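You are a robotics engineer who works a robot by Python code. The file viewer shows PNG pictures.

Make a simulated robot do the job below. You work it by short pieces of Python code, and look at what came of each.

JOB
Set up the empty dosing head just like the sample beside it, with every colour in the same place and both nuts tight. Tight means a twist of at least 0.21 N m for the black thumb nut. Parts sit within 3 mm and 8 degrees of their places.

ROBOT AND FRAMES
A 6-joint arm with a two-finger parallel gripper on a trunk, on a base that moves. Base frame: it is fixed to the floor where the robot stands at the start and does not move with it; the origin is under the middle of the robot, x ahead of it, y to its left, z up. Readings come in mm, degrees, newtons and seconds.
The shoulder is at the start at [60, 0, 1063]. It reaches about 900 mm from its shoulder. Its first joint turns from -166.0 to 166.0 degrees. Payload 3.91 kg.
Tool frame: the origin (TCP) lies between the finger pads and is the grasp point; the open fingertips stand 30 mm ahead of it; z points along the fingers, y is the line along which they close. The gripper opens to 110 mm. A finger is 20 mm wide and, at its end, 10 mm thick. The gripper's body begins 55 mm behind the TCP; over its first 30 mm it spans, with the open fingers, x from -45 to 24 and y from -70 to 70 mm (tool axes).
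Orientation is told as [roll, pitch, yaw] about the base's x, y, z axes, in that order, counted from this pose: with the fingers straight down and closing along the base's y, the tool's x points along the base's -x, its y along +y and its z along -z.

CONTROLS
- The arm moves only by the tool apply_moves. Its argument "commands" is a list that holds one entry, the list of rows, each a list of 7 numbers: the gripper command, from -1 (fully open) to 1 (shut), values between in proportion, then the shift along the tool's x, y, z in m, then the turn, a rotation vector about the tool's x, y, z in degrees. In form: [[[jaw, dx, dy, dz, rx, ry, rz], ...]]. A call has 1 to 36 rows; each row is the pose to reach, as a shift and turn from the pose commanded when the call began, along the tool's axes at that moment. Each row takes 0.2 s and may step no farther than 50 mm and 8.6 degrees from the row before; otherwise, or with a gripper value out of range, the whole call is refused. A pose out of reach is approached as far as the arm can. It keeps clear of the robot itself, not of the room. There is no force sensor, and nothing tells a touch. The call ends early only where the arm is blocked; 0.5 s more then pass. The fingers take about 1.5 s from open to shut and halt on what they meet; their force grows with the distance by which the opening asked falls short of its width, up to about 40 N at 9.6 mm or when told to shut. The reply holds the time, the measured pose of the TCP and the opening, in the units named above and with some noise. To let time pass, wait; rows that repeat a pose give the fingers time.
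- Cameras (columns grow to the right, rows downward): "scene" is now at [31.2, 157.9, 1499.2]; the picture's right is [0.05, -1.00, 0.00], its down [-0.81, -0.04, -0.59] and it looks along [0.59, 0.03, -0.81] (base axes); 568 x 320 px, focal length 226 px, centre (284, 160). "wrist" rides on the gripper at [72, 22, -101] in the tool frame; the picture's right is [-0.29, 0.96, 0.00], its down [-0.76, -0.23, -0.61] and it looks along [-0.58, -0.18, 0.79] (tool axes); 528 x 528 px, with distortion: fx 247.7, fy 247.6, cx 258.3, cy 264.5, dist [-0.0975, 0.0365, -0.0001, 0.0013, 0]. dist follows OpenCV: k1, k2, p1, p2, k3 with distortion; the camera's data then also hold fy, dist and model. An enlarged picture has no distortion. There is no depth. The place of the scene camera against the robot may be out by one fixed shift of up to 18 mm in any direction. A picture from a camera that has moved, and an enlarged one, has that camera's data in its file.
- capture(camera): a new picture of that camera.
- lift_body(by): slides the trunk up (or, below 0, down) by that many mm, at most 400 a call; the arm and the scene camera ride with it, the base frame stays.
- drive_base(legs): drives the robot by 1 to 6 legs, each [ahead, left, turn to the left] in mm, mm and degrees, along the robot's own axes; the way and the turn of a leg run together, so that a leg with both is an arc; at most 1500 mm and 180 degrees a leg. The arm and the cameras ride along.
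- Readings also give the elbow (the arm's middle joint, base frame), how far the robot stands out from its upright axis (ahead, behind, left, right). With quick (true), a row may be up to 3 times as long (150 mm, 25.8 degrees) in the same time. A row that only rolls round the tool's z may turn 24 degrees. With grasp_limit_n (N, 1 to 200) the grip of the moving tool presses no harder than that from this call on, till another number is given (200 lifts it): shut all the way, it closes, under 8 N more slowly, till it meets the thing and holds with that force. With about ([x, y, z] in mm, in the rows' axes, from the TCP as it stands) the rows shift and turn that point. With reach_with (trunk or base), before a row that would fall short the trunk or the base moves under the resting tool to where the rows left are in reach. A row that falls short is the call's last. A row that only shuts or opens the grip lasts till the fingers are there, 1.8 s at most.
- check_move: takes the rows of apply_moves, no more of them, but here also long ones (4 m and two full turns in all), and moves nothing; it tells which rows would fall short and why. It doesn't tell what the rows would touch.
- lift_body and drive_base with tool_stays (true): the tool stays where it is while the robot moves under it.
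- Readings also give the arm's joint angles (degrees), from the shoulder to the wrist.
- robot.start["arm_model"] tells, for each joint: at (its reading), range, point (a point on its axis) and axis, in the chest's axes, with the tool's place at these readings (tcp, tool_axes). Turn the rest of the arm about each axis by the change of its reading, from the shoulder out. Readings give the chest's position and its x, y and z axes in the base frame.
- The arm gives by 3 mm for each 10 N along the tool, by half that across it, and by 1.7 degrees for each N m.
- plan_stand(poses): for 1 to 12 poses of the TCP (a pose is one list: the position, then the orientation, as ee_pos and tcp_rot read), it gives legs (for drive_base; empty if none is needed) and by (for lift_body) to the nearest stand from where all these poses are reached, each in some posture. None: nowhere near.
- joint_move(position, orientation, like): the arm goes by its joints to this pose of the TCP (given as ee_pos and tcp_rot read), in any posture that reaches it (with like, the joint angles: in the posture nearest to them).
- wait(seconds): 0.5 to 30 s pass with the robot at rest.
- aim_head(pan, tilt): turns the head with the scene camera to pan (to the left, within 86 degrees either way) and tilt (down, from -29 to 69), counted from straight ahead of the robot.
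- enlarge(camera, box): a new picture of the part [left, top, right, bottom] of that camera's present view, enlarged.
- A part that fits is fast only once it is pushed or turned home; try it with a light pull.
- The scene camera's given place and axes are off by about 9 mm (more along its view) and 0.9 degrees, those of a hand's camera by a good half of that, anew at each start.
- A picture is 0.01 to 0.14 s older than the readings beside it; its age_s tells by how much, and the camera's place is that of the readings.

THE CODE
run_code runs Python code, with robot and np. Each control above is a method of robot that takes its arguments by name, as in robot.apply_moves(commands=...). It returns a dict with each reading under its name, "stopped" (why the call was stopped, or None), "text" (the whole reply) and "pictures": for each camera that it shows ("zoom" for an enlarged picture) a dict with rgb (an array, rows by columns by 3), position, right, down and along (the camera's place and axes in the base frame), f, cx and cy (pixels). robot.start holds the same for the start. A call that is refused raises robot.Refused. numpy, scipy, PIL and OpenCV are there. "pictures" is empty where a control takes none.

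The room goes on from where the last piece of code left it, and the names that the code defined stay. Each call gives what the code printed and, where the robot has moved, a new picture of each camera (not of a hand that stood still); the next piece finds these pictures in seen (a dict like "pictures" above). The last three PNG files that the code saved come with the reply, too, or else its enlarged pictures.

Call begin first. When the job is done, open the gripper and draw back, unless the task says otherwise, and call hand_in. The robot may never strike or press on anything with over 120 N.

Request:
begin()

```text
The code runs in /workdir/runs/start0.
t: 0.0
ee_pos: [281.2, -198.4, 1191.5]
tcp_rot: [-0.1, -0.1, -0.1]
gripper_width: 110.0
joint angles: [41.9, -1.2, 0.0, 91.4, 0.0, 89.8, -41.9]
elbow: [32.4, 21.0, 1424.3]
trunk travel left (down, up): [-503.0, 87.0]
robot x, y, heading: [3.3, -0.1, 0.1]
stands out: [336.0, 296.0, 296.0, 296.0]
chest position: [0.4, 1.0, 1062.4]
chest axes: [[1.0, 0.0, 0.0], [0.0, 1.0, -0.0002], [0.0, 0.0002, 1.0]]
head pan, tilt: [3.0, 54.0]
at 0 s; pictures: scene, wrist
```

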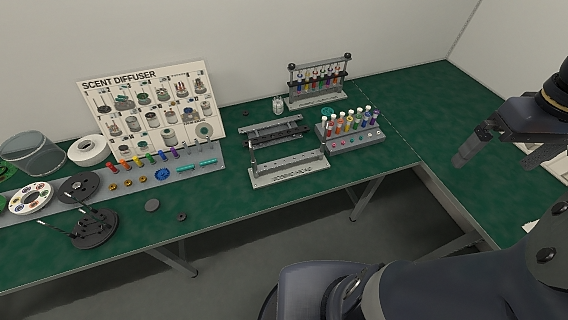

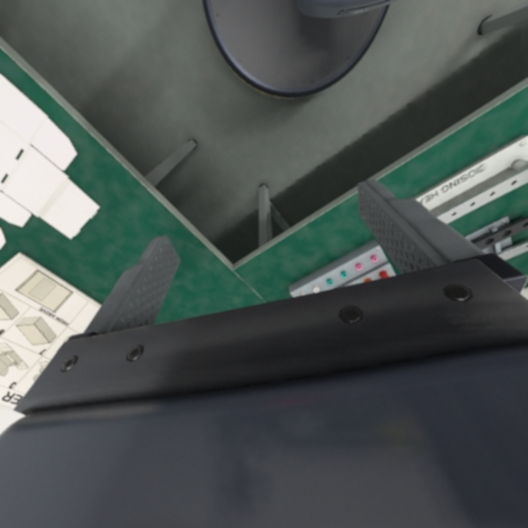

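```python
print(robot.start.keys())
print(robot.start['arm_model'])
print(robot.start['text'])
from PIL import Image
def sv(p,name,s=1):
    im=Image.fromarray(p['rgb'] if isinstance(p,dict) else p)
    if s!=1: im=im.resize((int(im.width*s),int(im.height*s)),Image.LANCZOS)
    im.save(name)
r=robot.enlarge(camera='scene',box=[225,40,400,200])
z=r['pictures']['zoom'];print({k:v for k,v in z.items() if k!='rgb'},z['rgb'].shape)
sv(z,'a.png')
r=robot.enlarge(camera='scene',box=[275,45,365,115]);sv(r['pictures']['zoom'],'b.png')
r=robot.enlarge(camera='scene',box=[230,105,340,195]);sv(r['pictures']['zoom'],'c.png')
```

```text
dict_keys(['stopped', 'text', 't', 'ee_pos', 'tcp_rot', 'gripper_width', 'joint angles', 'elbow', 'trunk travel left (down, up)', 'robot x, y, heading', 'stands out', 'chest position', 'chest axes', 'head pan, tilt', 'pictures', 'arm_model'])
{'at': [41.86, -1.24, 0.0, 91.4, -0.01, 89.84, -41.86], 'range': [[-164.0, 164.0], [-84.0, 118.0], [0.0, 0.0], [2.0, 152.0], [-164.0, 164.0], [-115.0, 115.0], [-172.0, 172.0]], 'point': [[60.0, -0.2, -165.5], [60.0, -0.2, 0.2], [58.2, 1.3, 109.3], [31.8, 25.0, 363.4], [111.8, -46.7, 333.1], [282.0, -199.2, 332.5], [282.0, -199.2, 262.5]], 'axis': [[0.0, 0.0002, -1.0], [0.6673, 0.7447, 0.0001], [0.0, 0.0, 0.0], [0.6673, 0.7447, 0.0001], [0.7447, -0.6673, -0.0029], [0.6673, 0.7447, 0.0001], [0.0, 0.0001, -1.0]], 'slides': [False, False, False, False, False, False, False], 'tcp': [282.0, -199.2, 127.5], 'tool_axes': [[-1.0, 0.0, 0.0], [0.0, 1.0, 0.0001], [0.0, 0.0001, -1.0]]}
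t: 0.0
ee_pos: [281.2, -198.4, 1191.5]
tcp_rot: [-0.1, -0.1, -0.1]
gripper_width: 110.0
joint angles: [41.9, -1.2, 0.0, 91.4, 0.0, 89.8, -41.9]
elbow: [32.4, 21.0, 1424.3]
trunk travel left (down, up): [-503.0, 87.0]
robot x, y, heading: [3.3, -0.1, 0.1]
stands out: [336.0, 296.0, 296.0, 296.0]
chest position: [0.4, 1.0, 1062.4]
chest axes: [[1.0, 0.0, 0.0], [0.0, 1.0, -0.0002], [0.0, 0.0002, 1.0]]
head pan, tilt: [3.0, 54.0]
{'position': array([  31.2,  157.9, 1499.2]), 'right': array([ 5.230e-02, -9.986e-01,  2.000e-04]), 'down': array([-0.8075, -0.0424, -0.5884]), 'along': array([ 0.5876,  0.0306, -0.8086]), 'f': 452.8, 'cx': 227.0, 'cy': 240.0, 'age_s': 0.034} (320, 568, 3)
at 0 s; pictures: a.png, b.png, c.png
```

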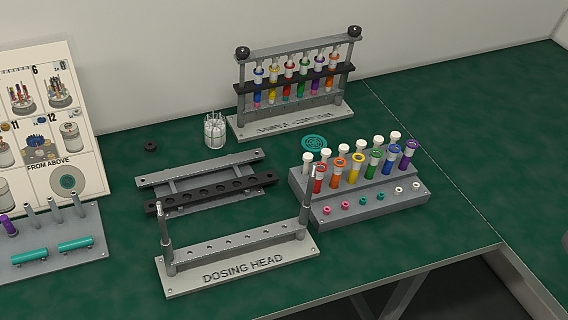

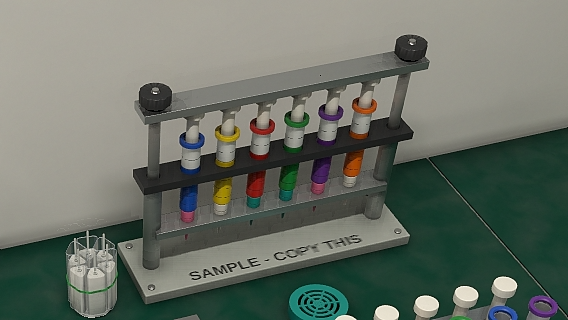

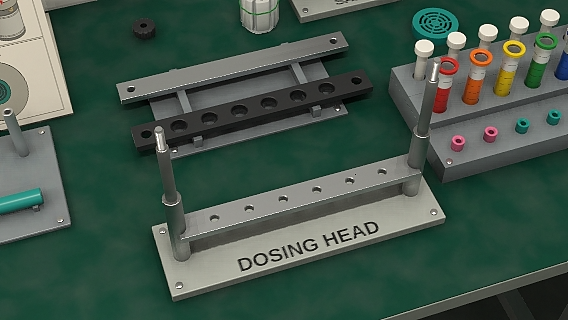

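```python
def zoom(cam,box,name,s=1):
    r=robot.enlarge(camera=cam,box=box);z=r['pictures']['zoom'];sv(z,name,s);return z
z=zoom('scene',[308,95,398,160],'a.png',2)
z=zoom('scene',[283,48,363,112],'b.png',2)
z=zoom('scene',[120,150,260,240],'c.png',2)
```

```text
at 0 s; pictures: a.png, b.png, c.png
```

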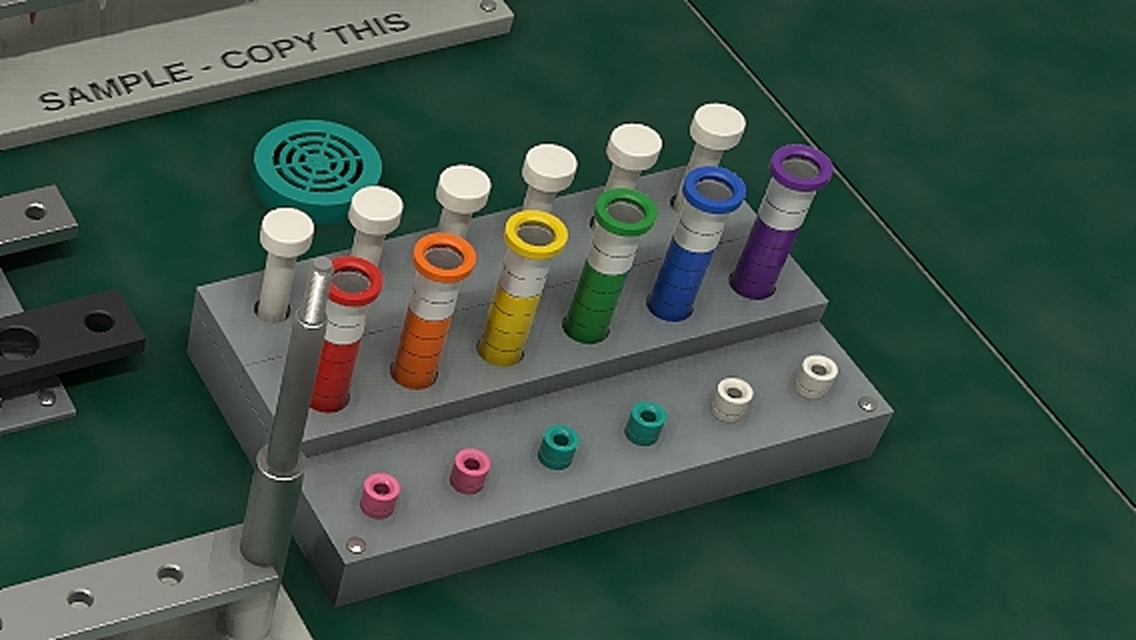

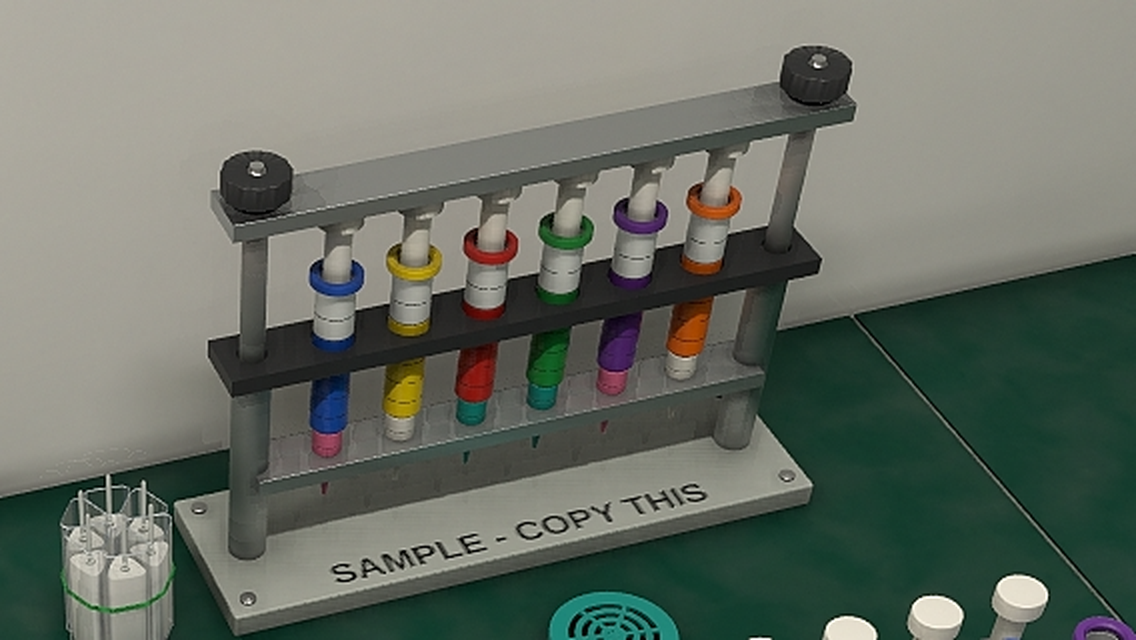

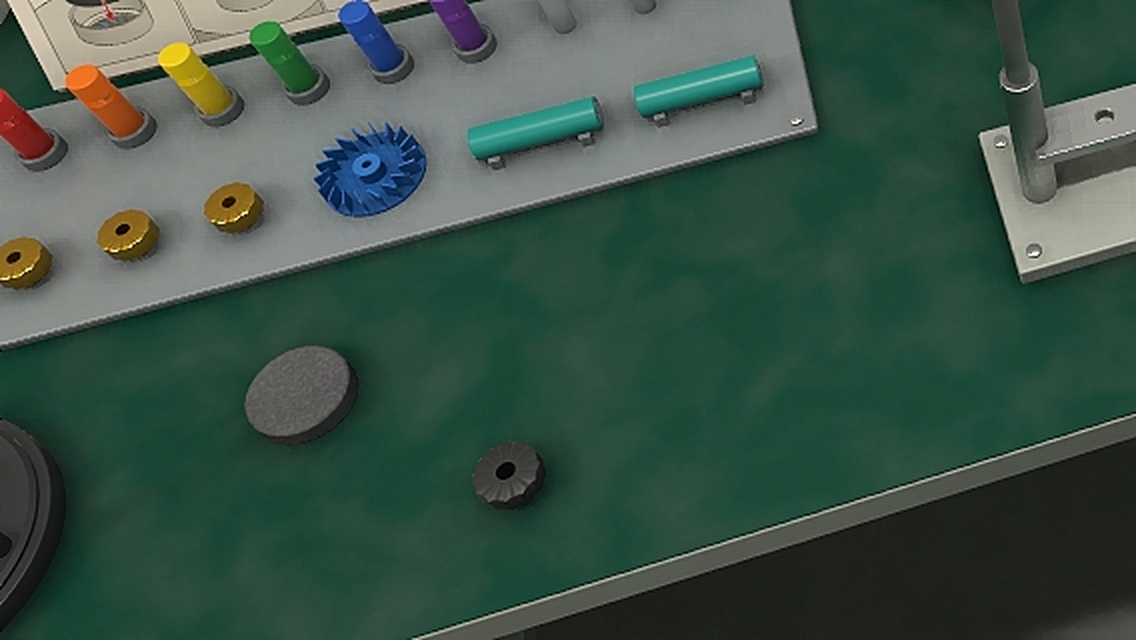

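```python
import time,cv2,datetime
from scipy.spatial.transform import Rotation as Rot
np.set_printoptions(precision=3,suppress=True,linewidth=150)
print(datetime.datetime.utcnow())
R0=np.diag([-1.,1,-1])
def rpy2R(o): return Rot.from_euler('xyz',o,degrees=True).as_matrix()@R0
def R2rpy(R): return Rot.from_matrix(R@R0).as_euler('xyz',degrees=True)
def ray(p,uv):
    u,v=uv
    if p.get('dist') is not None:
        K=np.array([[p['f'],0,p['cx']],[0,p.get('fy',p['f']),p['cy']],[0,0,1]])
        x,y=cv2.undistortPoints(np.array([[[u,v]]],float),K,np.array(p['dist'],float))[0,0]
    else: x=(u-p['cx'])/p['f'];y=(v-p['cy'])/p['f']
    d=np.array(p['along'])+x*np.array(p['right'])+y*np.array(p['down'])
    return np.array(p['position'],float),d/np.linalg.norm(d)
def onz(p,uv,z):
    o,d=ray(p,uv);return o+d*(z-o[2])/d[2]
def tri(rays):
    A=np.zeros((3,3));b=np.zeros(3)
    for o,d in rays:
        M=np.eye(3)-np.outer(d,d);A+=M;b+=M@o
    X=np.linalg.solve(A,b)
    return X,[float(np.linalg.norm(np.cross(X-o,d))) for o,d in rays]
for i in range(6):
    r=robot.wait(seconds=0.5);print(r['t'],r['ee_pos'],r['tcp_rot'],r['gripper_width'],r['joint angles'],r['robot x, y, heading'],r['chest position'])
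r=robot.capture(camera='wrist');print(r.keys());w=r['pictures']['wrist'];print({k:v for k,v in w.items() if k!='rgb'});print(r['text'])
s=robot.start['pictures']['scene']
print(tri([ray(s,(419,162)),ray(w,(234,266))]))
print(tri([ray(s,(384,136)),ray(w,(292,294))]))
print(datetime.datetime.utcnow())
```

```text
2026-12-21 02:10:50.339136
0.5 [281.1, -198.4, 1191.5] [-0.1, -0.1, -0.1] 110.0 [41.9, -1.2, 0.0, 91.4, 0.0, 89.8, -41.9] [3.3, -0.1, 0.1] [0.4, 1.0, 1062.4]
1.0 [281.2, -198.4, 1191.5] [-0.1, -0.1, -0.1] 110.0 [41.9, -1.2, 0.0, 91.4, 0.0, 89.8, -41.9] [3.3, -0.1, 0.1] [0.4, 1.0, 1062.4]
1.5 [281.2, -198.4, 1191.5] [-0.1, -0.1, -0.1] 110.0 [41.9, -1.2, 0.0, 91.4, 0.0, 89.8, -41.9] [3.3, -0.1, 0.1] [0.4, 1.0, 1062.4]
2.0 [281.2, -198.4, 1191.5] [-0.1, -0.1, -0.1] 110.0 [41.9, -1.2, 0.0, 91.4, 0.0, 89.8, -41.9] [3.3, -0.1, 0.1] [0.4, 1.0, 1062.4]
2.5 [281.2, -198.4, 1191.5] [-0.1, -0.1, -0.1] 110.0 [41.9, -1.2, 0.0, 91.4, 0.0, 89.8, -41.9] [3.3, -0.1, 0.1] [0.4, 1.0, 1062.4]
3.1 [281.2, -198.4, 1191.5] [-0.1, -0.1, -0.1] 110.0 [41.9, -1.2, 0.0, 91.4, 0.0, 89.8, -41.9] [3.3, -0.1, 0.1] [0.4, 1.0, 1062.4]
dict_keys(['stopped', 'text', 'taken', 'pictures'])
{'position': array([ 210.1, -176.9, 1290.7]), 'right': array([0.291, 0.957, 0.001]), 'down': array([ 0.759, -0.232,  0.608]), 'along': array([ 0.582, -0.176, -0.794]), 'f': 247.7, 'cx': 258.3, 'cy': 264.5, 'fy': 247.6, 'dist': array([-0.098,  0.036, -0.   ,  0.001,  0.   ]), 'model': 'radial', 'age_s': 0.031}
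taken
(array([ 594.61 , -363.544,  748.191]), [0.9127423253315452, 0.912742325331556])
(array([ 693.049, -226.618,  796.226]), [4.279682555252383, 4.279682555252635])
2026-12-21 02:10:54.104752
at 3 s; pictures: scene, wrist
```

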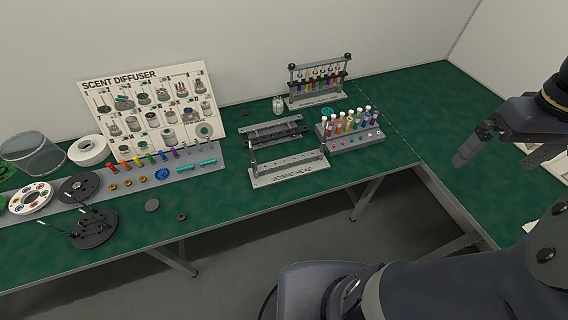

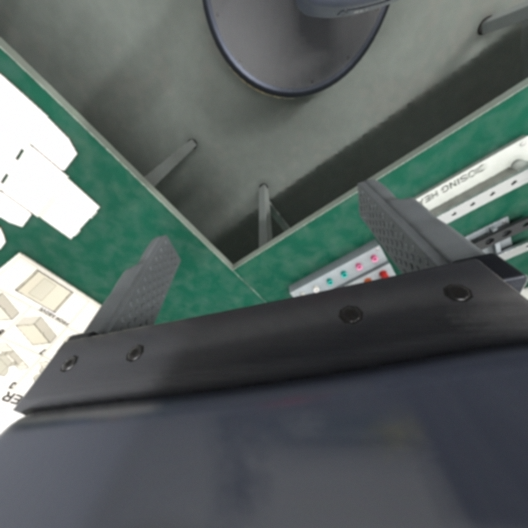

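```python
for n,uv,z in [('base FL',(253,188),758),('base FR',(329,167),758),('base BL',(248,169),758),('nutA',(245,114),760),('nutB',(182,216),760),('tip0',(326,144),785),('tip5',(378,132),785),('blackL',(245,143),775),('blackR',(307,128),775),('sampleFL',(290,110),758),('sampleFR',(348,96),758),('edge1',(419,162),750),('edge2',(0,292),750),('wall',(250,101),750),('wall2',(445,59),750),('poster',(225,138),750),('edge3',(500,248),750)]:
    print(n,onz(s,uv,z))
r=robot.aim_head(pan=0,tilt=69);print(r['text'])
```

```text
base FL [435.33  294.208 758.   ]
base FR [544.931   6.213 758.   ]
base BL [518.654 325.113 758.   ]
nutA [827.872 384.498 760.   ]
nutB [313.409 521.997 760.   ]
tip0 [640.539  16.68  785.   ]
tip5 [ 719.613 -209.777  785.   ]
blackL [636.766 352.867 775.   ]
blackR [737.065  93.154 775.   ]
sampleFL [869.246 172.644 758.   ]
sampleFR [ 989.888 -118.751  758.   ]
edge1 [ 594.383 -362.539  750.   ]
edge2 [ 64.494 976.451 750.   ]
wall [934.619 376.976 750.   ]
wall2 [1382.905 -748.635  750.   ]
poster [681.662 451.963 750.   ]
edge3 [ 264.985 -520.139  750.   ]
t: 4.2
ee_pos: [281.2, -198.4, 1191.5]
tcp_rot: [-0.1, -0.1, -0.1]
gripper_width: 110.0
joint angles: [41.9, -1.2, 0.0, 91.4, 0.0, 89.8, -41.9]
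elbow: [32.4, 21.0, 1424.3]
trunk travel left (down, up): [-503.0, 87.0]
robot x, y, heading: [3.3, -0.1, 0.1]
stands out: [336.0, 296.0, 296.0, 296.0]
chest position: [0.4, 1.0, 1062.4]
chest axes: [[1.0, 0.0, 0.0], [0.0, 1.0, -0.0002], [0.0, 0.0002, 1.0]]
head pan, tilt: [0.0, 68.6]
at 4 s; pictures: scene, wrist
```

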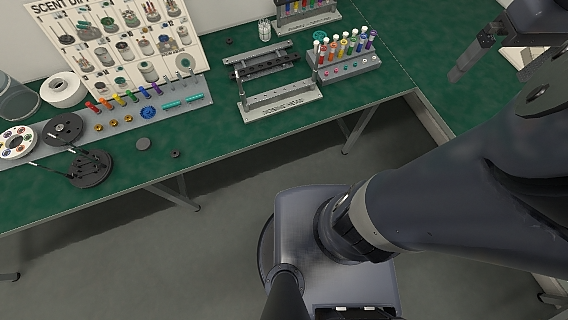

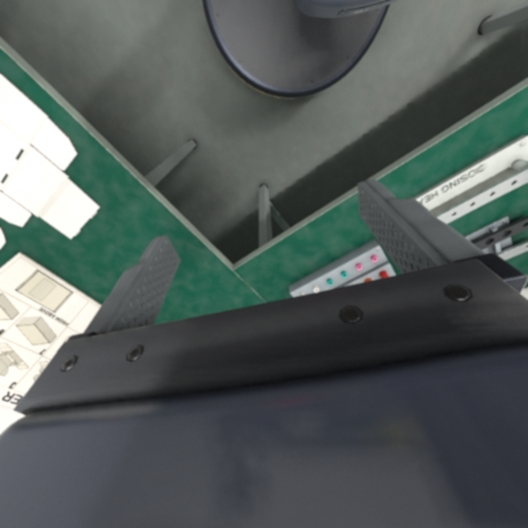

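```python
s2=seen['scene']
a=np.radians(20.9);n=np.array([np.cos(a),np.sin(a),0]);t=np.array([-np.sin(a),np.cos(a),0])
for nm,uv,z in [('leg1',(345,152),0),('leg2',(197,208),0),('leg3',(16,277),0),('leg4',(540,298),0),('edge',(415,88),750),('edge',(0,236),750),('edge',(455,137),750),('basefront',(310,186),300)]:
    p=onz(s2,uv,z);print(nm,p,p@n,p@t)
z=zoom('scene',[200,100,480,320],'a.png',2)
r=robot.plan_stand(poses=[[828,384,775,0,0,21],[313,522,775,0,0,21],[820,-170,850,0,0,21],[520,165,1000,0,0,21]]);print(r)
```

```text
leg1 [ 646.269 -281.529    0.   ] 503.3154558220354 -493.55429319862384
leg2 [252.044 716.037   0.   ] 490.8983019749814 579.0117790306086
leg3 [-146.369 1716.27     0.   ] 475.5204328078954 1655.562139394579
leg4 [ -254.799 -1297.287    -0.   ] -700.8264277938775 -1121.0347393889233
edge [ 597.092 -364.702  750.   ] 427.70277455245474 -553.711274781659
edge [  43.506 1020.428  750.   ] 404.6693026150989 937.7682062633647
edge [ 380.749 -462.996  750.   ] 190.5292090094476 -568.3604352362252
basefront [318.712  13.481 300.   ] 302.55117521070974 -101.10284286395917
{'stopped': None, 'text': 'legs: [[300.0, 75.0, 0.0], [0.0, 0.0, 15.0]]\nby: 0.0', 'legs': [[300.0, 75.0, 0.0], [0.0, 0.0, 15.0]], 'by': 0.0, 'pictures': {}}
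at 4 s; pictures: scene, wrist, a.png
```

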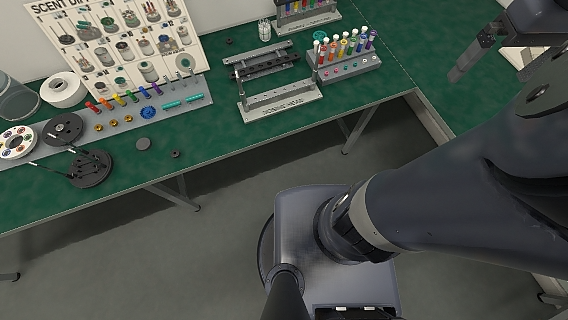

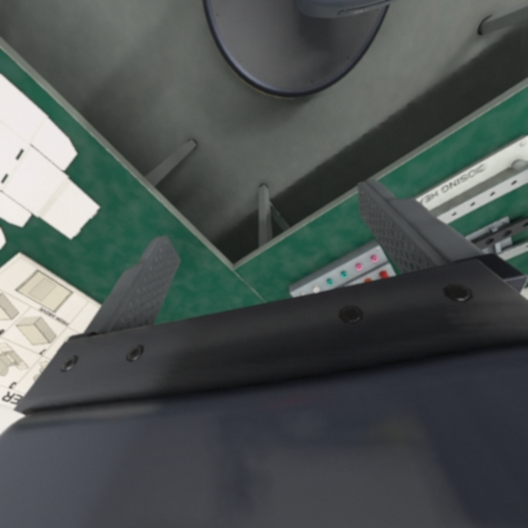

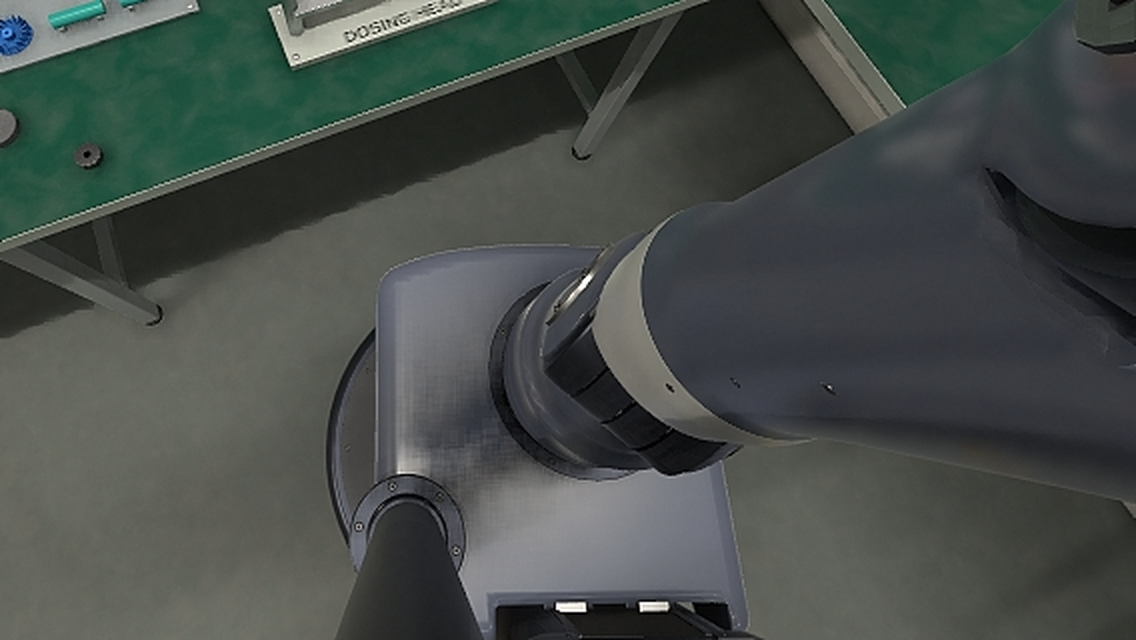

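```python
r=robot.drive_base(legs=[[0,0,20.9],[170,-130,0]]);print(r['text'])
r=robot.aim_head(pan=-10,tilt=58)
```

```text
t: 7.3
ee_pos: [542.0, -145.2, 1190.1]
tcp_rot: [0.0, 0.0, 21.2]
gripper_width: 110.0
joint angles: [41.9, -1.2, 0.0, 91.4, 0.0, 89.8, -41.9]
elbow: [227.4, -27.0, 1426.2]
trunk travel left (down, up): [-503.0, 87.0]
robot x, y, heading: [205.5, -62.9, 21.3]
stands out: [337.0, 296.0, 296.0, 296.0]
chest position: [208.3, -61.0, 1062.4]
chest axes: [[0.9325, 0.3613, -0.0001], [-0.3613, 0.9325, -0.0001], [0.0, 0.0002, 1.0]]
head pan, tilt: [0.0, 68.7]
at 8 s; pictures: scene, wrist
```

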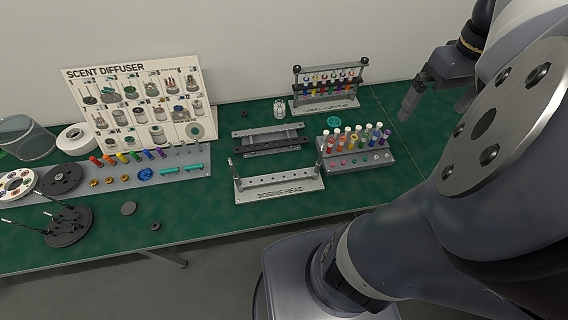

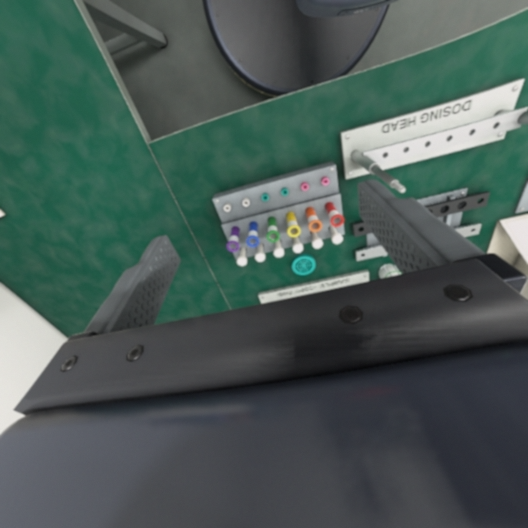

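```python
YB=20.9
RB=Rot.from_euler('z',YB,degrees=True).as_matrix()
def W(p): return RB@np.array(p,float)      # bench -> base
def Bn(p): return RB.T@np.array(p,float)   # base -> bench
def RT(yaw=0,pitch=0,roll=0): return rpy2R([roll,pitch,yaw])   # tool orientation in bench frame
S={'jaw':-1.0}
def upd(r):
    S['p']=Bn(r['ee_pos']);S['R']=RB.T@rpy2R(r['tcp_rot']);S['w']=r['gripper_width'];S['q']=r['joint angles'];S['r']=r;S['t']=r['t']
    if r.get('stopped'): print('STOPPED:',r['stopped'])
    return r
def st(tag=''): print(tag,'p',S['p'].round(2),'rpy',R2rpy(S['R']).round(2),'w',S['w'],'q',S['q'],'t',S['t'])
def jw(w): return float(np.clip(1-2*w/110.,-1,1))
def mkrows(dp,dR,jaw,step=40,astep=7.5,hold=0):
    rv=Rot.from_matrix(dR).as_rotvec(degrees=True)
    roll_only=np.hypot(rv[0],rv[1])<1e-6 and np.linalg.norm(dp)<1e-6
    n=int(max(1,np.ceil(np.linalg.norm(dp)/step),np.ceil(np.linalg.norm(rv)/astep)))
    rows=[[jaw,*(dp*k/n/1000),*(rv*k/n)] for k in range(1,n+1)]
    rows+= [rows[-1]]*hold
    return [[float(x) for x in row] for row in rows]
def goto(p=None,R=None,w=None,step=40,astep=7.5,hold=0,**kw):
    """move by the difference between target and measured pose (free air only)"""
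    if w is not None: S['jaw']=jw(w)
    for it in range(6):
        pp=S['p'] if p is None else np.array(p,float); RR=S['R'] if R is None else R
        p,R=pp,RR
        rows=mkrows(S['R'].T@(pp-S['p']),S['R'].T@RR,S['jaw'],step,astep,hold)
        r=upd(robot.apply_moves(commands=[rows[:36]],**kw))
        if len(rows)<=36 or r.get('stopped'): break
    return r
def chk(p,R):
    rows=mkrows(S['R'].T@(np.array(p,float)-S['p']),S['R'].T@R,S['jaw'],200,40)
    return robot.check_move(commands=[rows])['text']
upd(robot.wait(seconds=0.5));st()
r=goto([560,-40,1080],RT(0));st();print(r['text']);print(r['pictures'].keys())
```

```text
p [ 454.45 -328.96 1190.1 ] rpy [0.  0.  0.3] w 110.0 q [41.9, -1.2, 0.0, 91.4, 0.0, 89.8, -41.9] t 8.9
 p [ 560.48  -38.69 1079.8 ] rpy [0.  0.  0.3] w 110.0 q [-15.3, 10.1, 0.0, 99.6, 0.0, 70.4, 15.3] t 11.8
t: 11.8
ee_pos: [537.4, 163.8, 1079.8]
tcp_rot: [0.0, 0.0, 21.2]
gripper_width: 110.0
joint angles: [-15.3, 10.1, 0.0, 99.6, 0.0, 70.4, 15.3]
elbow: [291.7, -17.8, 1425.6]
joints allow a turn about the tool's z of: [150.0, -180.0]
trunk travel left (down, up): [-503.0, 87.0]
robot x, y, heading: [205.5, -62.9, 21.3]
stands out: [436.0, 296.0, 296.0, 296.0]
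chest position: [208.3, -60.5, 1062.4]
chest axes: [[0.9324, 0.3613, -0.0003], [-0.3613, 0.9324, -0.0006], [0.0, 0.0006, 1.0]]
head pan, tilt: [-10.0, 57.9]
dict_keys([])
at 12 s; pictures: scene, wrist
```

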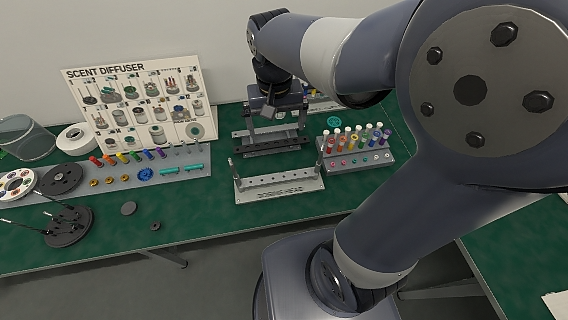

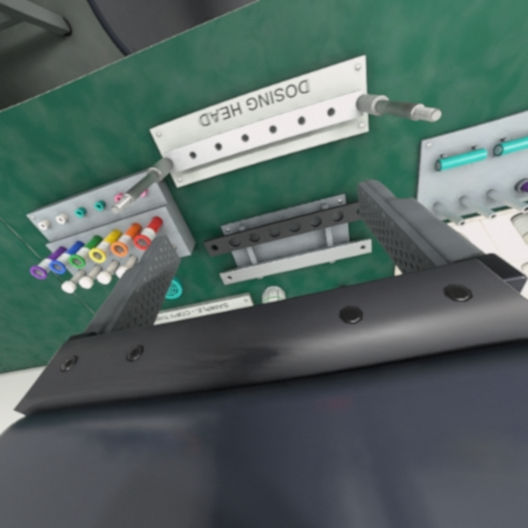

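```python
for i in range(4):
    r=goto([560,-40,1080],RT(0));st()
for i in range(2):
    upd(robot.wait(seconds=0.5));st()
for i in range(3):
    upd(robot.apply_moves(commands=[[[-1,0,0,0,0,0,0]]]));st('zero')
z=zoom('wrist',[120,30,460,210],'a.png',2);print({k:v for k,v in z.items() if k!='rgb'},z['rgb'].shape)
z=zoom('wrist',[190,150,390,310],'b.png',2)
```

```text
p [ 560.58  -40.66 1081.6 ] rpy [ 0.   0.1 -0.2] w 110.0 q [-15.0, 10.0, 0.0, 99.5, 0.0, 70.5, 15.6] t 12.3
 p [ 560.56  -39.58 1078.2 ] rpy [ 0.   0.1 -0.2] w 110.0 q [-15.2, 10.1, 0.0, 99.9, 0.0, 70.1, 15.7] t 12.8
 p [ 560.27  -41.18 1080.8 ] rpy [ 0.   0.1 -0.2] w 110.0 q [-15.0, 9.9, 0.0, 99.7, 0.0, 70.4, 15.5] t 13.4
 p [ 559.88  -39.96 1079.3 ] rpy [-0.3 -0.5  0.2] w 110.0 q [-15.3, 9.6, 0.0, 100.1, -0.3, 69.9, 15.4] t 13.8
 p [ 559.98  -40.   1079.4 ] rpy [-0.3 -0.5  0.2] w 110.0 q [-15.3, 9.6, 0.0, 100.1, -0.3, 69.9, 15.4] t 14.3
 p [ 559.98  -40.   1079.4 ] rpy [-0.3 -0.5  0.2] w 110.0 q [-15.3, 9.6, 0.0, 100.1, -0.3, 69.9, 15.4] t 14.8
zero p [ 559.98  -40.   1079.4 ] rpy [-0.3 -0.5  0.2] w 110.0 q [-15.3, 9.6, 0.0, 100.1, -0.3, 69.9, 15.4] t 15.1
zero p [ 559.98  -40.   1079.4 ] rpy [-0.3 -0.5  0.2] w 110.0 q [-15.3, 9.6, 0.0, 100.1, -0.3, 69.9, 15.4] t 15.4
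zero p [ 559.98  -40.   1079.4 ] rpy [-0.3 -0.5  0.2] w 110.0 q [-15.3, 9.6, 0.0, 100.1, -0.3, 69.9, 15.4] t 15.7
{'position': array([ 460.6,  156.4, 1178.8]), 'right': array([-0.076,  0.997, -0.002]), 'down': array([0.786, 0.061, 0.615]), 'along': array([ 0.614,  0.045, -0.788]), 'f': 360.2, 'cx': 216.0, 'cy': 420.4, 'age_s': 0.022} (528, 528, 3)
at 16 s; pictures: scene, wrist, a.png, b.png
```

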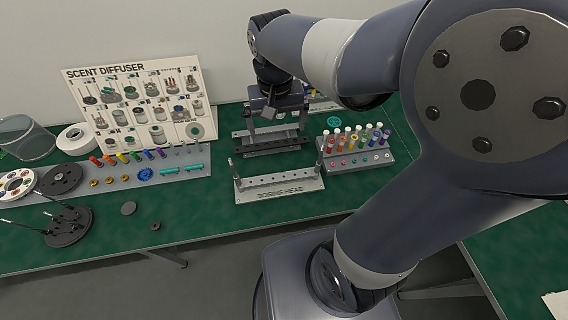

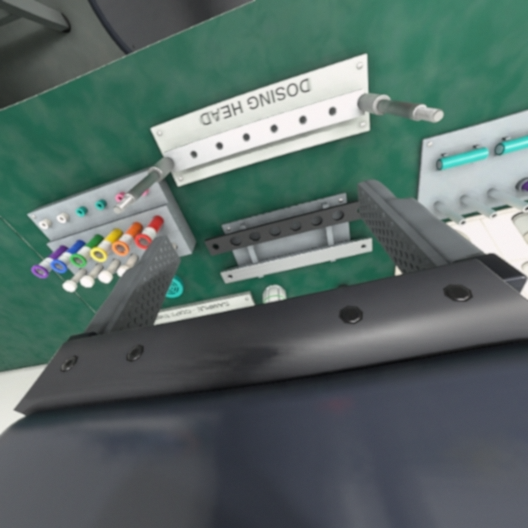

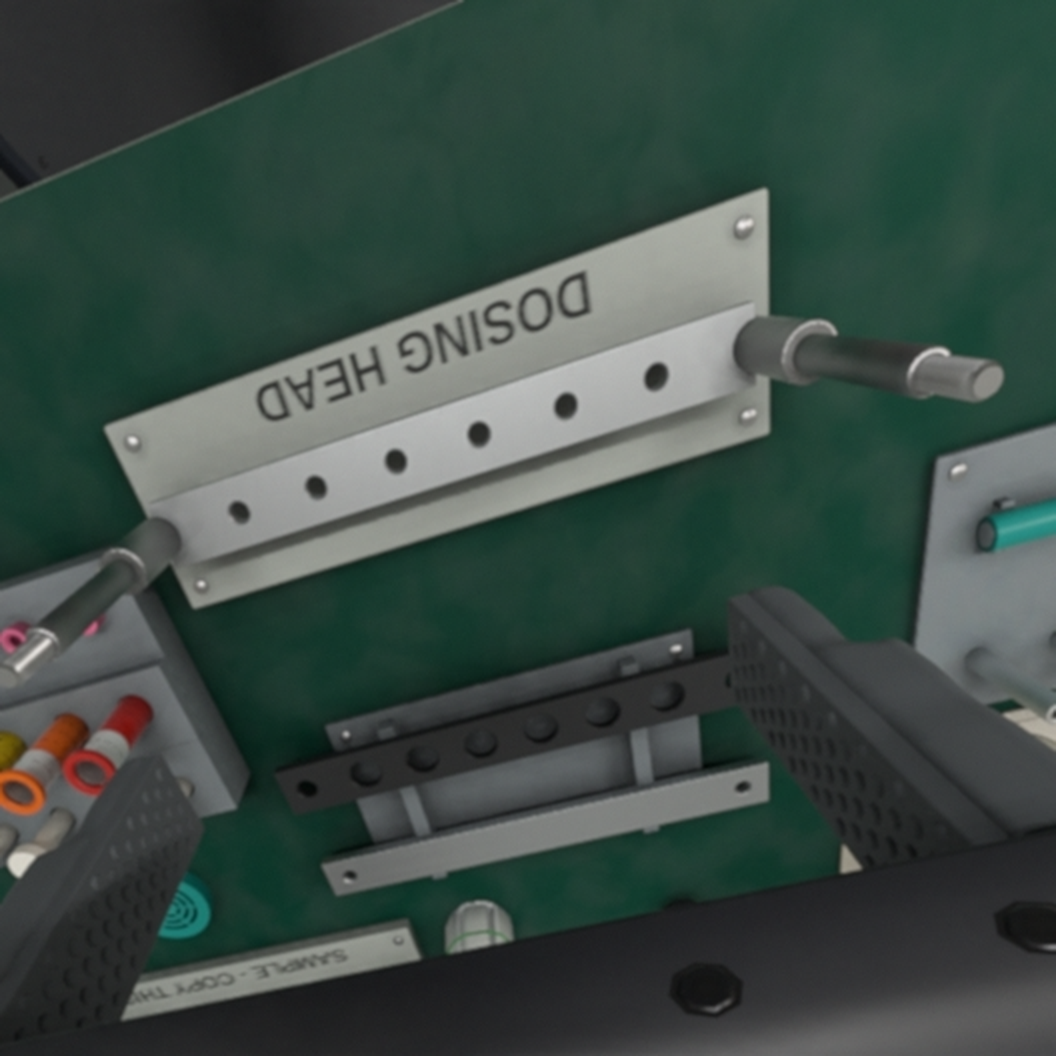

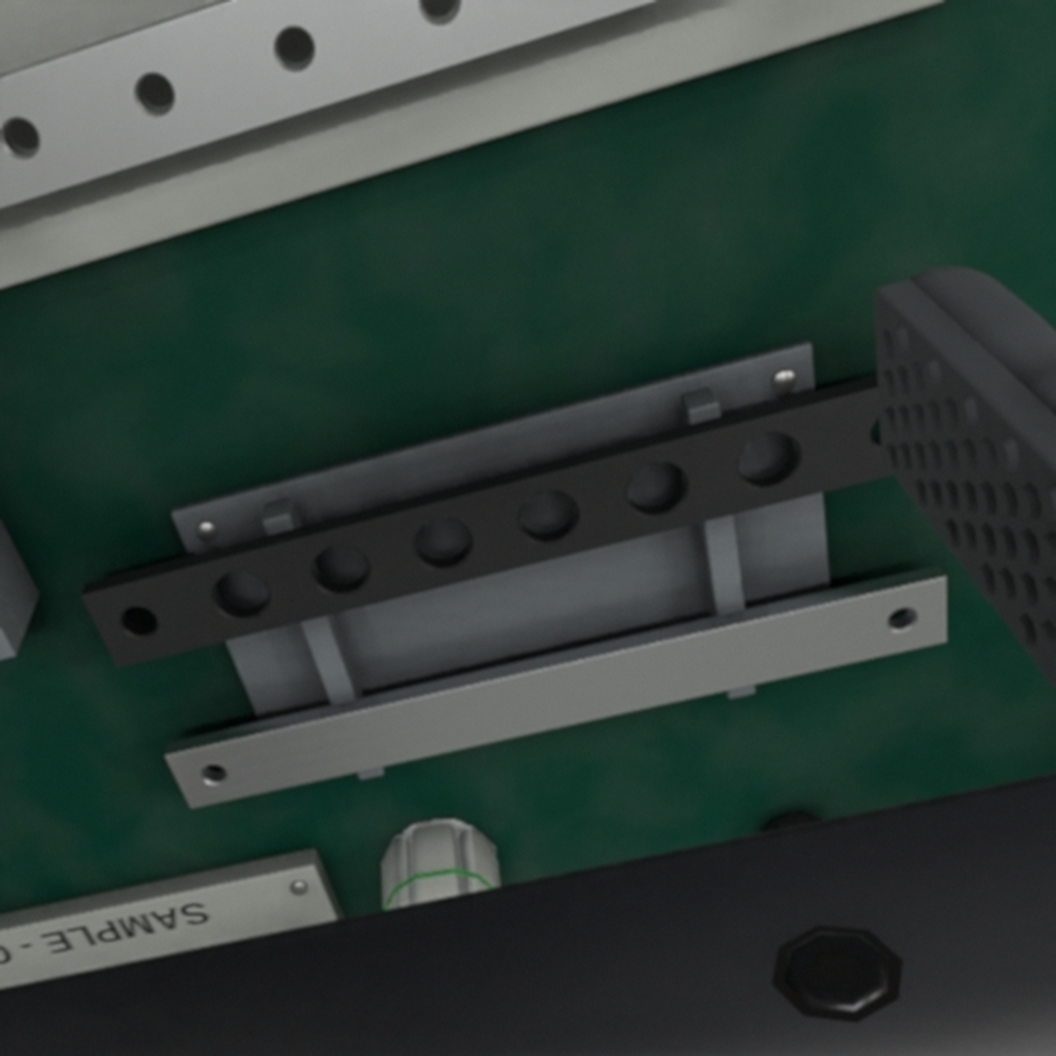

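```python
def rel(d=(0,0,0),rv=(0,0,0),n=1,hold=0,**kw):
    rows=[[S['jaw'],*(np.array(d,float)*k/n/1000),*(np.array(rv,float)*k/n)] for k in range(1,n+1)];rows+=[rows[-1]]*hold
    return upd(robot.apply_moves(commands=[[[float(x) for x in r] for r in rows]],**kw))
p0=S['p'].copy();Rr=S['R'].copy();c=np.zeros(3)
for d in [(0,.3,0)]*6+[(0,-.3,0)]*8+[(.3,0,0)]*5+[(-.3,0,0)]*6+[(0,0,.5)]*4+[(0,0,-.5)]*4+[(0,0,10)]*3+[(0,0,-10)]*3:
    rel(d);c+=d
    print(c,(Rr.T@(S['p']-p0)-c).round(2),R2rpy(S['R']).round(1),S['q'],S['t'],S['r']['chest position'])
```

```text
[0.  0.3 0. ] [ 0.  -0.3  0. ] [-0.3 -0.5  0.2] [-15.3, 9.6, 0.0, 100.1, -0.3, 69.9, 15.4] 16.0 [208.3, -60.7, 1063.1]
[0.  0.6 0. ] [ 1.57  0.86 -0.52] [-0.3 -0.5  0.2] [-15.4, 9.7, 0.0, 100.0, -0.3, 69.9, 15.5] 16.4 [208.4, -60.6, 1063.1]
[0.  0.9 0. ] [0.81 0.06 0.49] [-0.3 -0.5  0.2] [-15.6, 9.7, 0.0, 100.1, -0.3, 69.8, 15.7] 16.9 [208.3, -60.6, 1063.1]
[0.  1.2 0. ] [ 1.35  1.14 -0.22] [-0.3 -0.5  0.2] [-15.7, 9.7, 0.0, 100.0, -0.3, 69.9, 15.8] 17.5 [208.3, -60.6, 1063.2]
[0.  1.5 0. ] [ 1.35  0.84 -0.12] [-0.3 -0.5  0.2] [-15.7, 9.7, 0.0, 100.0, -0.3, 69.9, 15.8] 17.8 [208.3, -60.6, 1063.1]
[0.  1.8 0. ] [ 1.35  0.54 -0.12] [-0.3 -0.5  0.2] [-15.7, 9.7, 0.0, 100.0, -0.3, 69.9, 15.8] 18.1 [208.3, -60.6, 1063.1]
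[0.  1.5 0. ] [ 1.35  0.84 -0.12] [-0.3 -0.5  0.2] [-15.7, 9.7, 0.0, 100.0, -0.3, 69.9, 15.8] 18.4 [208.3, -60.6, 1063.1]
[0.  1.2 0. ] [ 1.11 -0.77 -0.91] [-0.3 -0.5  0.2] [-15.5, 9.6, 0.0, 100.0, -0.3, 69.9, 15.6] 19.2 [208.4, -60.6, 1063.1]
[0.  0.9 0. ] [ 1.2  -0.44 -0.91] [-0.3 -0.5  0.2] [-15.5, 9.6, 0.0, 100.0, -0.3, 69.9, 15.6] 19.5 [208.3, -60.7, 1063.1]
[0.  0.6 0. ] [ 1.06 -0.3  -0.81] [-0.3 -0.5  0.2] [-15.5, 9.6, 0.0, 100.0, -0.3, 69.9, 15.5] 20.0 [208.3, -60.6, 1063.1]
[0.  0.3 0. ] [ 1.04 -0.22 -0.51] [-0.3 -0.5  0.2] [-15.4, 9.7, 0.0, 100.1, -0.3, 69.8, 15.5] 20.3 [208.3, -60.6, 1063.1]
[ 0. -0.  0.] [ 2.67  0.28 -0.72] [-0.3 -0.5  0.2] [-15.4, 9.5, 0.0, 100.2, -0.3, 69.9, 15.5] 21.0 [208.3, -60.7, 1063.1]
[ 0.  -0.3  0. ] [ 2.6   0.23 -0.42] [-0.3 -0.5  0.2] [-15.4, 9.5, 0.0, 100.2, -0.3, 69.9, 15.5] 21.3 [208.3, -60.7, 1063.1]
[ 0.  -0.6  0. ] [ 2.41  0.46 -0.32] [-0.3 -0.5  0.2] [-15.3, 9.5, 0.0, 100.2, -0.3, 69.8, 15.4] 21.8 [208.3, -60.6, 1063.1]
[ 0.3 -0.6  0. ] [ 1.21  1.4  -0.42] [-0.3 -0.5  0.2] [-15.3, 9.5, 0.0, 100.2, -0.3, 69.8, 15.4] 22.1 [208.3, -60.7, 1063.1]
[ 0.6 -0.6  0. ] [ 0.91  1.4  -0.42] [-0.3 -0.5  0.2] [-15.3, 9.5, 0.0, 100.2, -0.3, 69.8, 15.4] 22.4 [208.3, -60.7, 1063.1]
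[ 0.9 -0.6  0. ] [1.71 0.54 0.78] [-0.3 -0.5  0.2] [-15.3, 9.4, 0.0, 100.4, -0.3, 69.7, 15.4] 22.8 [208.3, -60.7, 1063.1]
[ 1.2 -0.6  0. ] [1.37 0.63 0.78] [-0.3 -0.5  0.2] [-15.3, 9.4, 0.0, 100.4, -0.3, 69.7, 15.4] 23.1 [208.3, -60.7, 1063.1]
[ 1.5 -0.6  0. ] [1.07 0.63 0.68] [-0.3 -0.5  0.2] [-15.3, 9.4, 0.0, 100.4, -0.3, 69.7, 15.4] 23.4 [208.3, -60.7, 1063.1]
[ 1.2 -0.6  0. ] [1.37 0.63 0.68] [-0.3 -0.5  0.2] [-15.3, 9.4, 0.0, 100.4, -0.3, 69.7, 15.4] 23.7 [208.3, -60.7, 1063.1]
[ 0.9 -0.6  0. ] [1.67 0.63 0.78] [-0.3 -0.5  0.2] [-15.3, 9.4, 0.0, 100.4, -0.3, 69.7, 15.4] 24.0 [208.3, -60.7, 1063.1]
[ 0.6 -0.6  0. ] [1.97 0.63 0.78] [-0.3 -0.5  0.2] [-15.3, 9.4, 0.0, 100.4, -0.3, 69.7, 15.4] 24.3 [208.3, -60.7, 1063.1]
[ 0.3 -0.6  0. ] [ 1.47  0.42 -1.01] [-0.3 -0.4  0.2] [-15.3, 9.6, 0.0, 100.2, -0.3, 69.8, 15.4] 25.0 [208.4, -60.6, 1063.1]
[-0.  -0.6  0. ] [ 1.77  0.42 -1.01] [-0.3 -0.5  0.2] [-15.2, 9.5, 0.0, 100.3, -0.3, 69.8, 15.3] 25.2 [208.3, -60.7, 1063.1]
[-0.3 -0.6  0. ] [-0.06  1.    0.6 ] [-0.3 -0.5  0.2] [-15.3, 9.8, 0.0, 100.1, -0.3, 69.8, 15.4] 25.8 [208.4, -60.6, 1063.1]
[-0.3 -0.6  0.5] [1.8  0.64 0.79] [-0.3 -0.5  0.2] [-15.3, 9.7, 0.0, 100.2, -0.3, 69.7, 15.4] 26.3 [208.3, -60.7, 1063.1]
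[-0.3 -0.6  1. ] [1.74 0.52 0.39] [-0.3 -0.5  0.2] [-15.2, 9.7, 0.0, 100.3, -0.3, 69.6, 15.3] 26.7 [208.3, -60.6, 1063.1]
[-0.3 -0.6  1.5] [-0.16  0.43 -0.2 ] [-0.3 -0.5  0.2] [-15.2, 9.8, 0.0, 100.3, -0.3, 69.5, 15.3] 27.4 [208.3, -60.7, 1063.1]
[-0.3 -0.6  2. ] [-0.17  0.21 -0.49] [-0.3 -0.5  0.2] [-15.2, 9.8, 0.0, 100.3, -0.3, 69.5, 15.3] 27.7 [208.3, -60.6, 1063.1]
[-0.3 -0.6  1.5] [-0.19 -0.02  0.31] [-0.3 -0.4  0.2] [-15.2, 9.8, 0.0, 100.3, -0.3, 69.5, 15.3] 28.0 [208.4, -60.7, 1063.1]
[-0.3 -0.6  1. ] [-0.55  0.6   0.01] [-0.3 -0.5  0.2] [-15.3, 9.8, 0.0, 100.2, -0.3, 69.6, 15.4] 28.4 [208.3, -60.6, 1063.2]
[-0.3 -0.6  0.5] [ 0.68  0.96 -1.91] [-0.3 -0.5  0.2] [-15.3, 9.7, 0.0, 100.2, -0.3, 69.7, 15.4] 28.8 [208.3, -60.7, 1063.2]
[-0.3 -0.6  0. ] [ 1.11  0.7  -0.71] [-0.3 -0.5  0.2] [-15.2, 9.6, 0.0, 100.2, -0.3, 69.8, 15.3] 29.2 [208.3, -60.7, 1063.1]
[-0.3 -0.6 10. ] [ 2.2  -0.47 -1.41] [-0.3 -0.5  0.2] [-15.2, 10.2, 0.0, 101.3, -0.3, 68.0, 15.4] 29.8 [208.4, -60.6, 1063.1]
[-0.3 -0.6 20. ] [ 0.91  1.51 -0.51] [-0.3 -0.4  0.2] [-15.3, 11.1, 0.0, 102.3, -0.3, 66.2, 15.4] 30.3 [208.4, -60.6, 1063.2]
[-0.3 -0.6 30. ] [ 1.6   0.83 -0.61] [-0.3 -0.4  0.2] [-15.2, 11.9, 0.0, 103.3, -0.3, 64.4, 15.3] 30.9 [208.5, -60.6, 1063.1]
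[-0.3 -0.6 20. ] [ 1.37 -0.23  0.1 ] [-0.3 -0.5  0.2] [-15.2, 11.1, 0.0, 102.3, -0.3, 66.2, 15.3] 31.4 [208.3, -60.7, 1063.1]
[-0.3 -0.6 10. ] [ 0.88 -0.34  0.4 ] [-0.3 -0.5  0.2] [-15.2, 10.4, 0.0, 101.1, -0.3, 68.0, 15.3] 32.1 [208.4, -60.6, 1063.1]
[-0.3 -0.6  0. ] [ 1.25  0.32 -1.31] [-0.3 -0.5  0.2] [-15.3, 9.6, 0.0, 100.2, -0.3, 69.8, 15.4] 32.6 [208.3, -60.6, 1063.1]
at 33 s; pictures: scene, wrist
```

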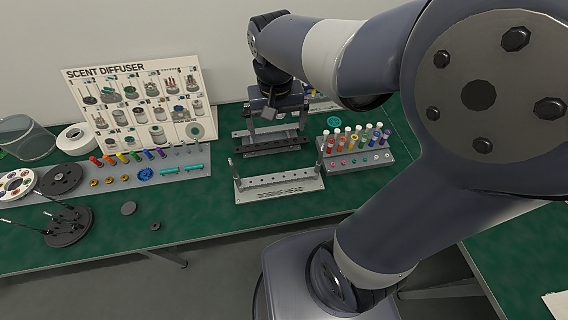

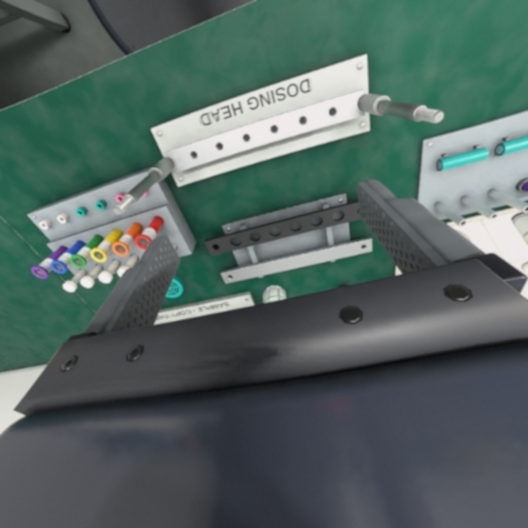

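```python
def zw(box,cam='wrist'): return robot.enlarge(camera=cam,box=[float(b) for b in box])['pictures']['zoom']
box=[215,70,303,158]
z0=zw(box);g0=cv2.cvtColor(z0['rgb'],cv2.COLOR_RGB2GRAY).astype(np.float32)
print({k:v for k,v in z0.items() if k!='rgb'})
def shift(g0,g1):
    Wm=np.eye(2,3,dtype=np.float32)
    (dx,dy),_=cv2.phaseCorrelate(g0,g1,cv2.createHanningWindow(g0.shape[::-1],cv2.CV_32F));Wm[:,2]=dx,dy
    cc,Wm=cv2.findTransformECC(g0,g1,Wm,cv2.MOTION_TRANSLATION,(3,60,1e-5),None,5)
    return Wm[:,2]
p0=S['p'].copy();Rr=S['R'].copy();c=np.zeros(3)
for d in [(0,0,0)]+[(0,.3,0)]*6+[(0,-.3,0)]*8+[(0,.6,0)]+[(.3,0,0)]*5+[(-.3,0,0)]*5+[(0,0,20),(0,0,-20),(0,30,0),(0,-30,0),(30,0,0),(-30,0,0),(0,0,0),(0,0,0)]:
    rel(d);c+=d
    if np.abs(c).max()>5: continue
    z=zw(box);sh=shift(g0,cv2.cvtColor(z['rgb'],cv2.COLOR_RGB2GRAY).astype(np.float32))
    print(c,(Rr.T@(S['p']-p0)).round(2),'cam',(Rr.T@Bn(z['position']-z0['position'])).round(2),'img',sh.round(2),S['t'])
```

```text
{'position': array([ 459.6,  155. , 1178.7]), 'right': array([-0.074,  0.997, -0.   ]), 'down': array([0.787, 0.059, 0.614]), 'along': array([ 0.612,  0.046, -0.789]), 'f': 1352.3, 'cx': 261.5, 'cy': 1119.9, 'age_s': 0.054}
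[0. 0. 0.] [ 0.27  0.96 -0.01] cam [-1.62  0.02 -0.39] img [ 0.75 -1.18] 33.0
[0.  0.3 0. ] [ 0.27  0.96 -0.11] cam [-1.62  0.02 -0.39] img [ 0.92 -1.51] 33.3
[0.  0.6 0. ] [ 0.27  0.96 -0.11] cam [-1.62  0.02 -0.39] img [ 0.94 -1.42] 33.6
[0.  0.9 0. ] [-0.3  0.2 -0.8] cam [-2.15  2.49 -1.39] img [-1.49 -1.38] 34.0
[0.  1.2 0. ] [-0.4   0.17 -0.9 ] cam [-2.15  2.49 -1.39] img [-2.07 -1.92] 34.3
[0.  1.5 0. ] [-0.3  0.2 -0.8] cam [-2.15  2.49 -1.39] img [-2.04 -1.78] 34.6
[0.  1.8 0. ] [-0.3  0.2 -0.8] cam [-2.15  2.49 -1.39] img [-1.98 -1.7 ] 34.9
[0.  1.5 0. ] [-0.3  0.2 -0.9] cam [-2.15  2.49 -1.39] img [-2.   -1.78] 35.2
[0.  1.2 0. ] [-0.3  0.2 -0.8] cam [-2.15  2.49 -1.39] img [-1.98 -1.72] 35.5
[0.  0.9 0. ] [-0.3  0.2 -0.9] cam [-2.15  2.49 -1.39] img [-2.02 -1.79] 35.8
[0.  0.6 0. ] [-0.45  0.04 -0.8 ] cam [-2.27  2.23 -1.19] img [-1.91 -2.1 ] 36.1
[0.  0.3 0. ] [-0.47 -0.18 -0.49] cam [-2.32  2.1  -0.99] img [-0.59 -2.63] 36.4
[ 0. -0.  0.] [-0.47 -0.18 -0.49] cam [-2.32  2.1  -0.99] img [-0.54 -2.53] 36.7
[ 0.  -0.3  0. ] [-0.59 -0.44 -1.19] cam [-1.94  0.86  0.31] img [ 0.58 -3.93] 37.2
[ 0.  -0.6  0. ] [-0.47  0.68  0.2 ] cam [-2.09  0.7   0.41] img [ 0.69 -4.6 ] 37.5
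[ 0. -0.  0.] [-0.49  0.45  0.5 ] cam [-2.11  0.47  0.62] img [ 2.01 -5.2 ] 37.8
[ 0.3 -0.   0. ] [-0.49  0.45  0.6 ] cam [-2.11  0.47  0.62] img [ 2.16 -4.89] 38.1
[ 0.6 -0.   0. ] [-0.49  0.45  0.6 ] cam [-2.11  0.47  0.62] img [ 2.09 -4.95] 38.4
[ 0.9 -0.   0. ] [ 1.46 -0.4   2.09] cam [-2.19 -0.42  0.22] img [ 4.07 -0.57] 38.9
[ 1.2 -0.   0. ] [ 1.43 -0.3   2.09] cam [-2.19 -0.42  0.22] img [ 3.79 -0.79] 39.2
[ 1.5 -0.   0. ] [ 1.57 -1.86 -0.1 ] cam [ 0.52  0.31 -0.11] img [5.28 2.14] 39.7
[ 1.2 -0.   0. ] [ 1.67 -1.82 -0.11] cam [ 0.52  0.31 -0.01] img [5.6  2.98] 40.0
[ 0.9 -0.   0. ] [ 0.79 -0.66  0.4 ] cam [-0.93  1.04  0.7 ] img [2.82 2.71] 40.5
[ 0.6 -0.   0. ] [ 0.7  -0.69  0.5 ] cam [-0.98  0.91  0.8 ] img [2.62 1.9 ] 40.9
[ 0.3 -0.   0. ] [ 0.68 -0.91  0.7 ] cam [-1.04  0.78  1.01] img [3.86 1.52] 41.2
[-0. -0.  0.] [-0.78 -0.19  0.61] cam [-2.06  0.6  -0.69] img [ 0.42 -4.96] 41.6
[-0. -0.  0.] [-0.82 -1.49  0.21] cam [-2.94 -1.03 -0.87] img [ 4.34 -9.23] 42.8
[-0.  0.  0.] [ 0.28 -2.14 -0.69] cam [-2.46 -1.7  -0.37] img [ 8.11 -2.9 ] 44.1
[0. 0. 0.] [ 1.43  0.44 -0.71] cam [-2.14  0.78 -1.59] img [ 2.01 -0.71] 45.4
[0. 0. 0.] [ 1.65  0.42 -0.72] cam [-1.82  0.79 -1.39] img [ 2.24 -1.15] 45.6
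[0. 0. 0.] [ 1.75  0.46 -0.72] cam [-1.64  0.87 -1.39] img [ 2.19 -1.29] 45.9
at 46 s; pictures: scene, wrist, 140_zoom.png, 142_zoom.png, 144_zoom.png
```

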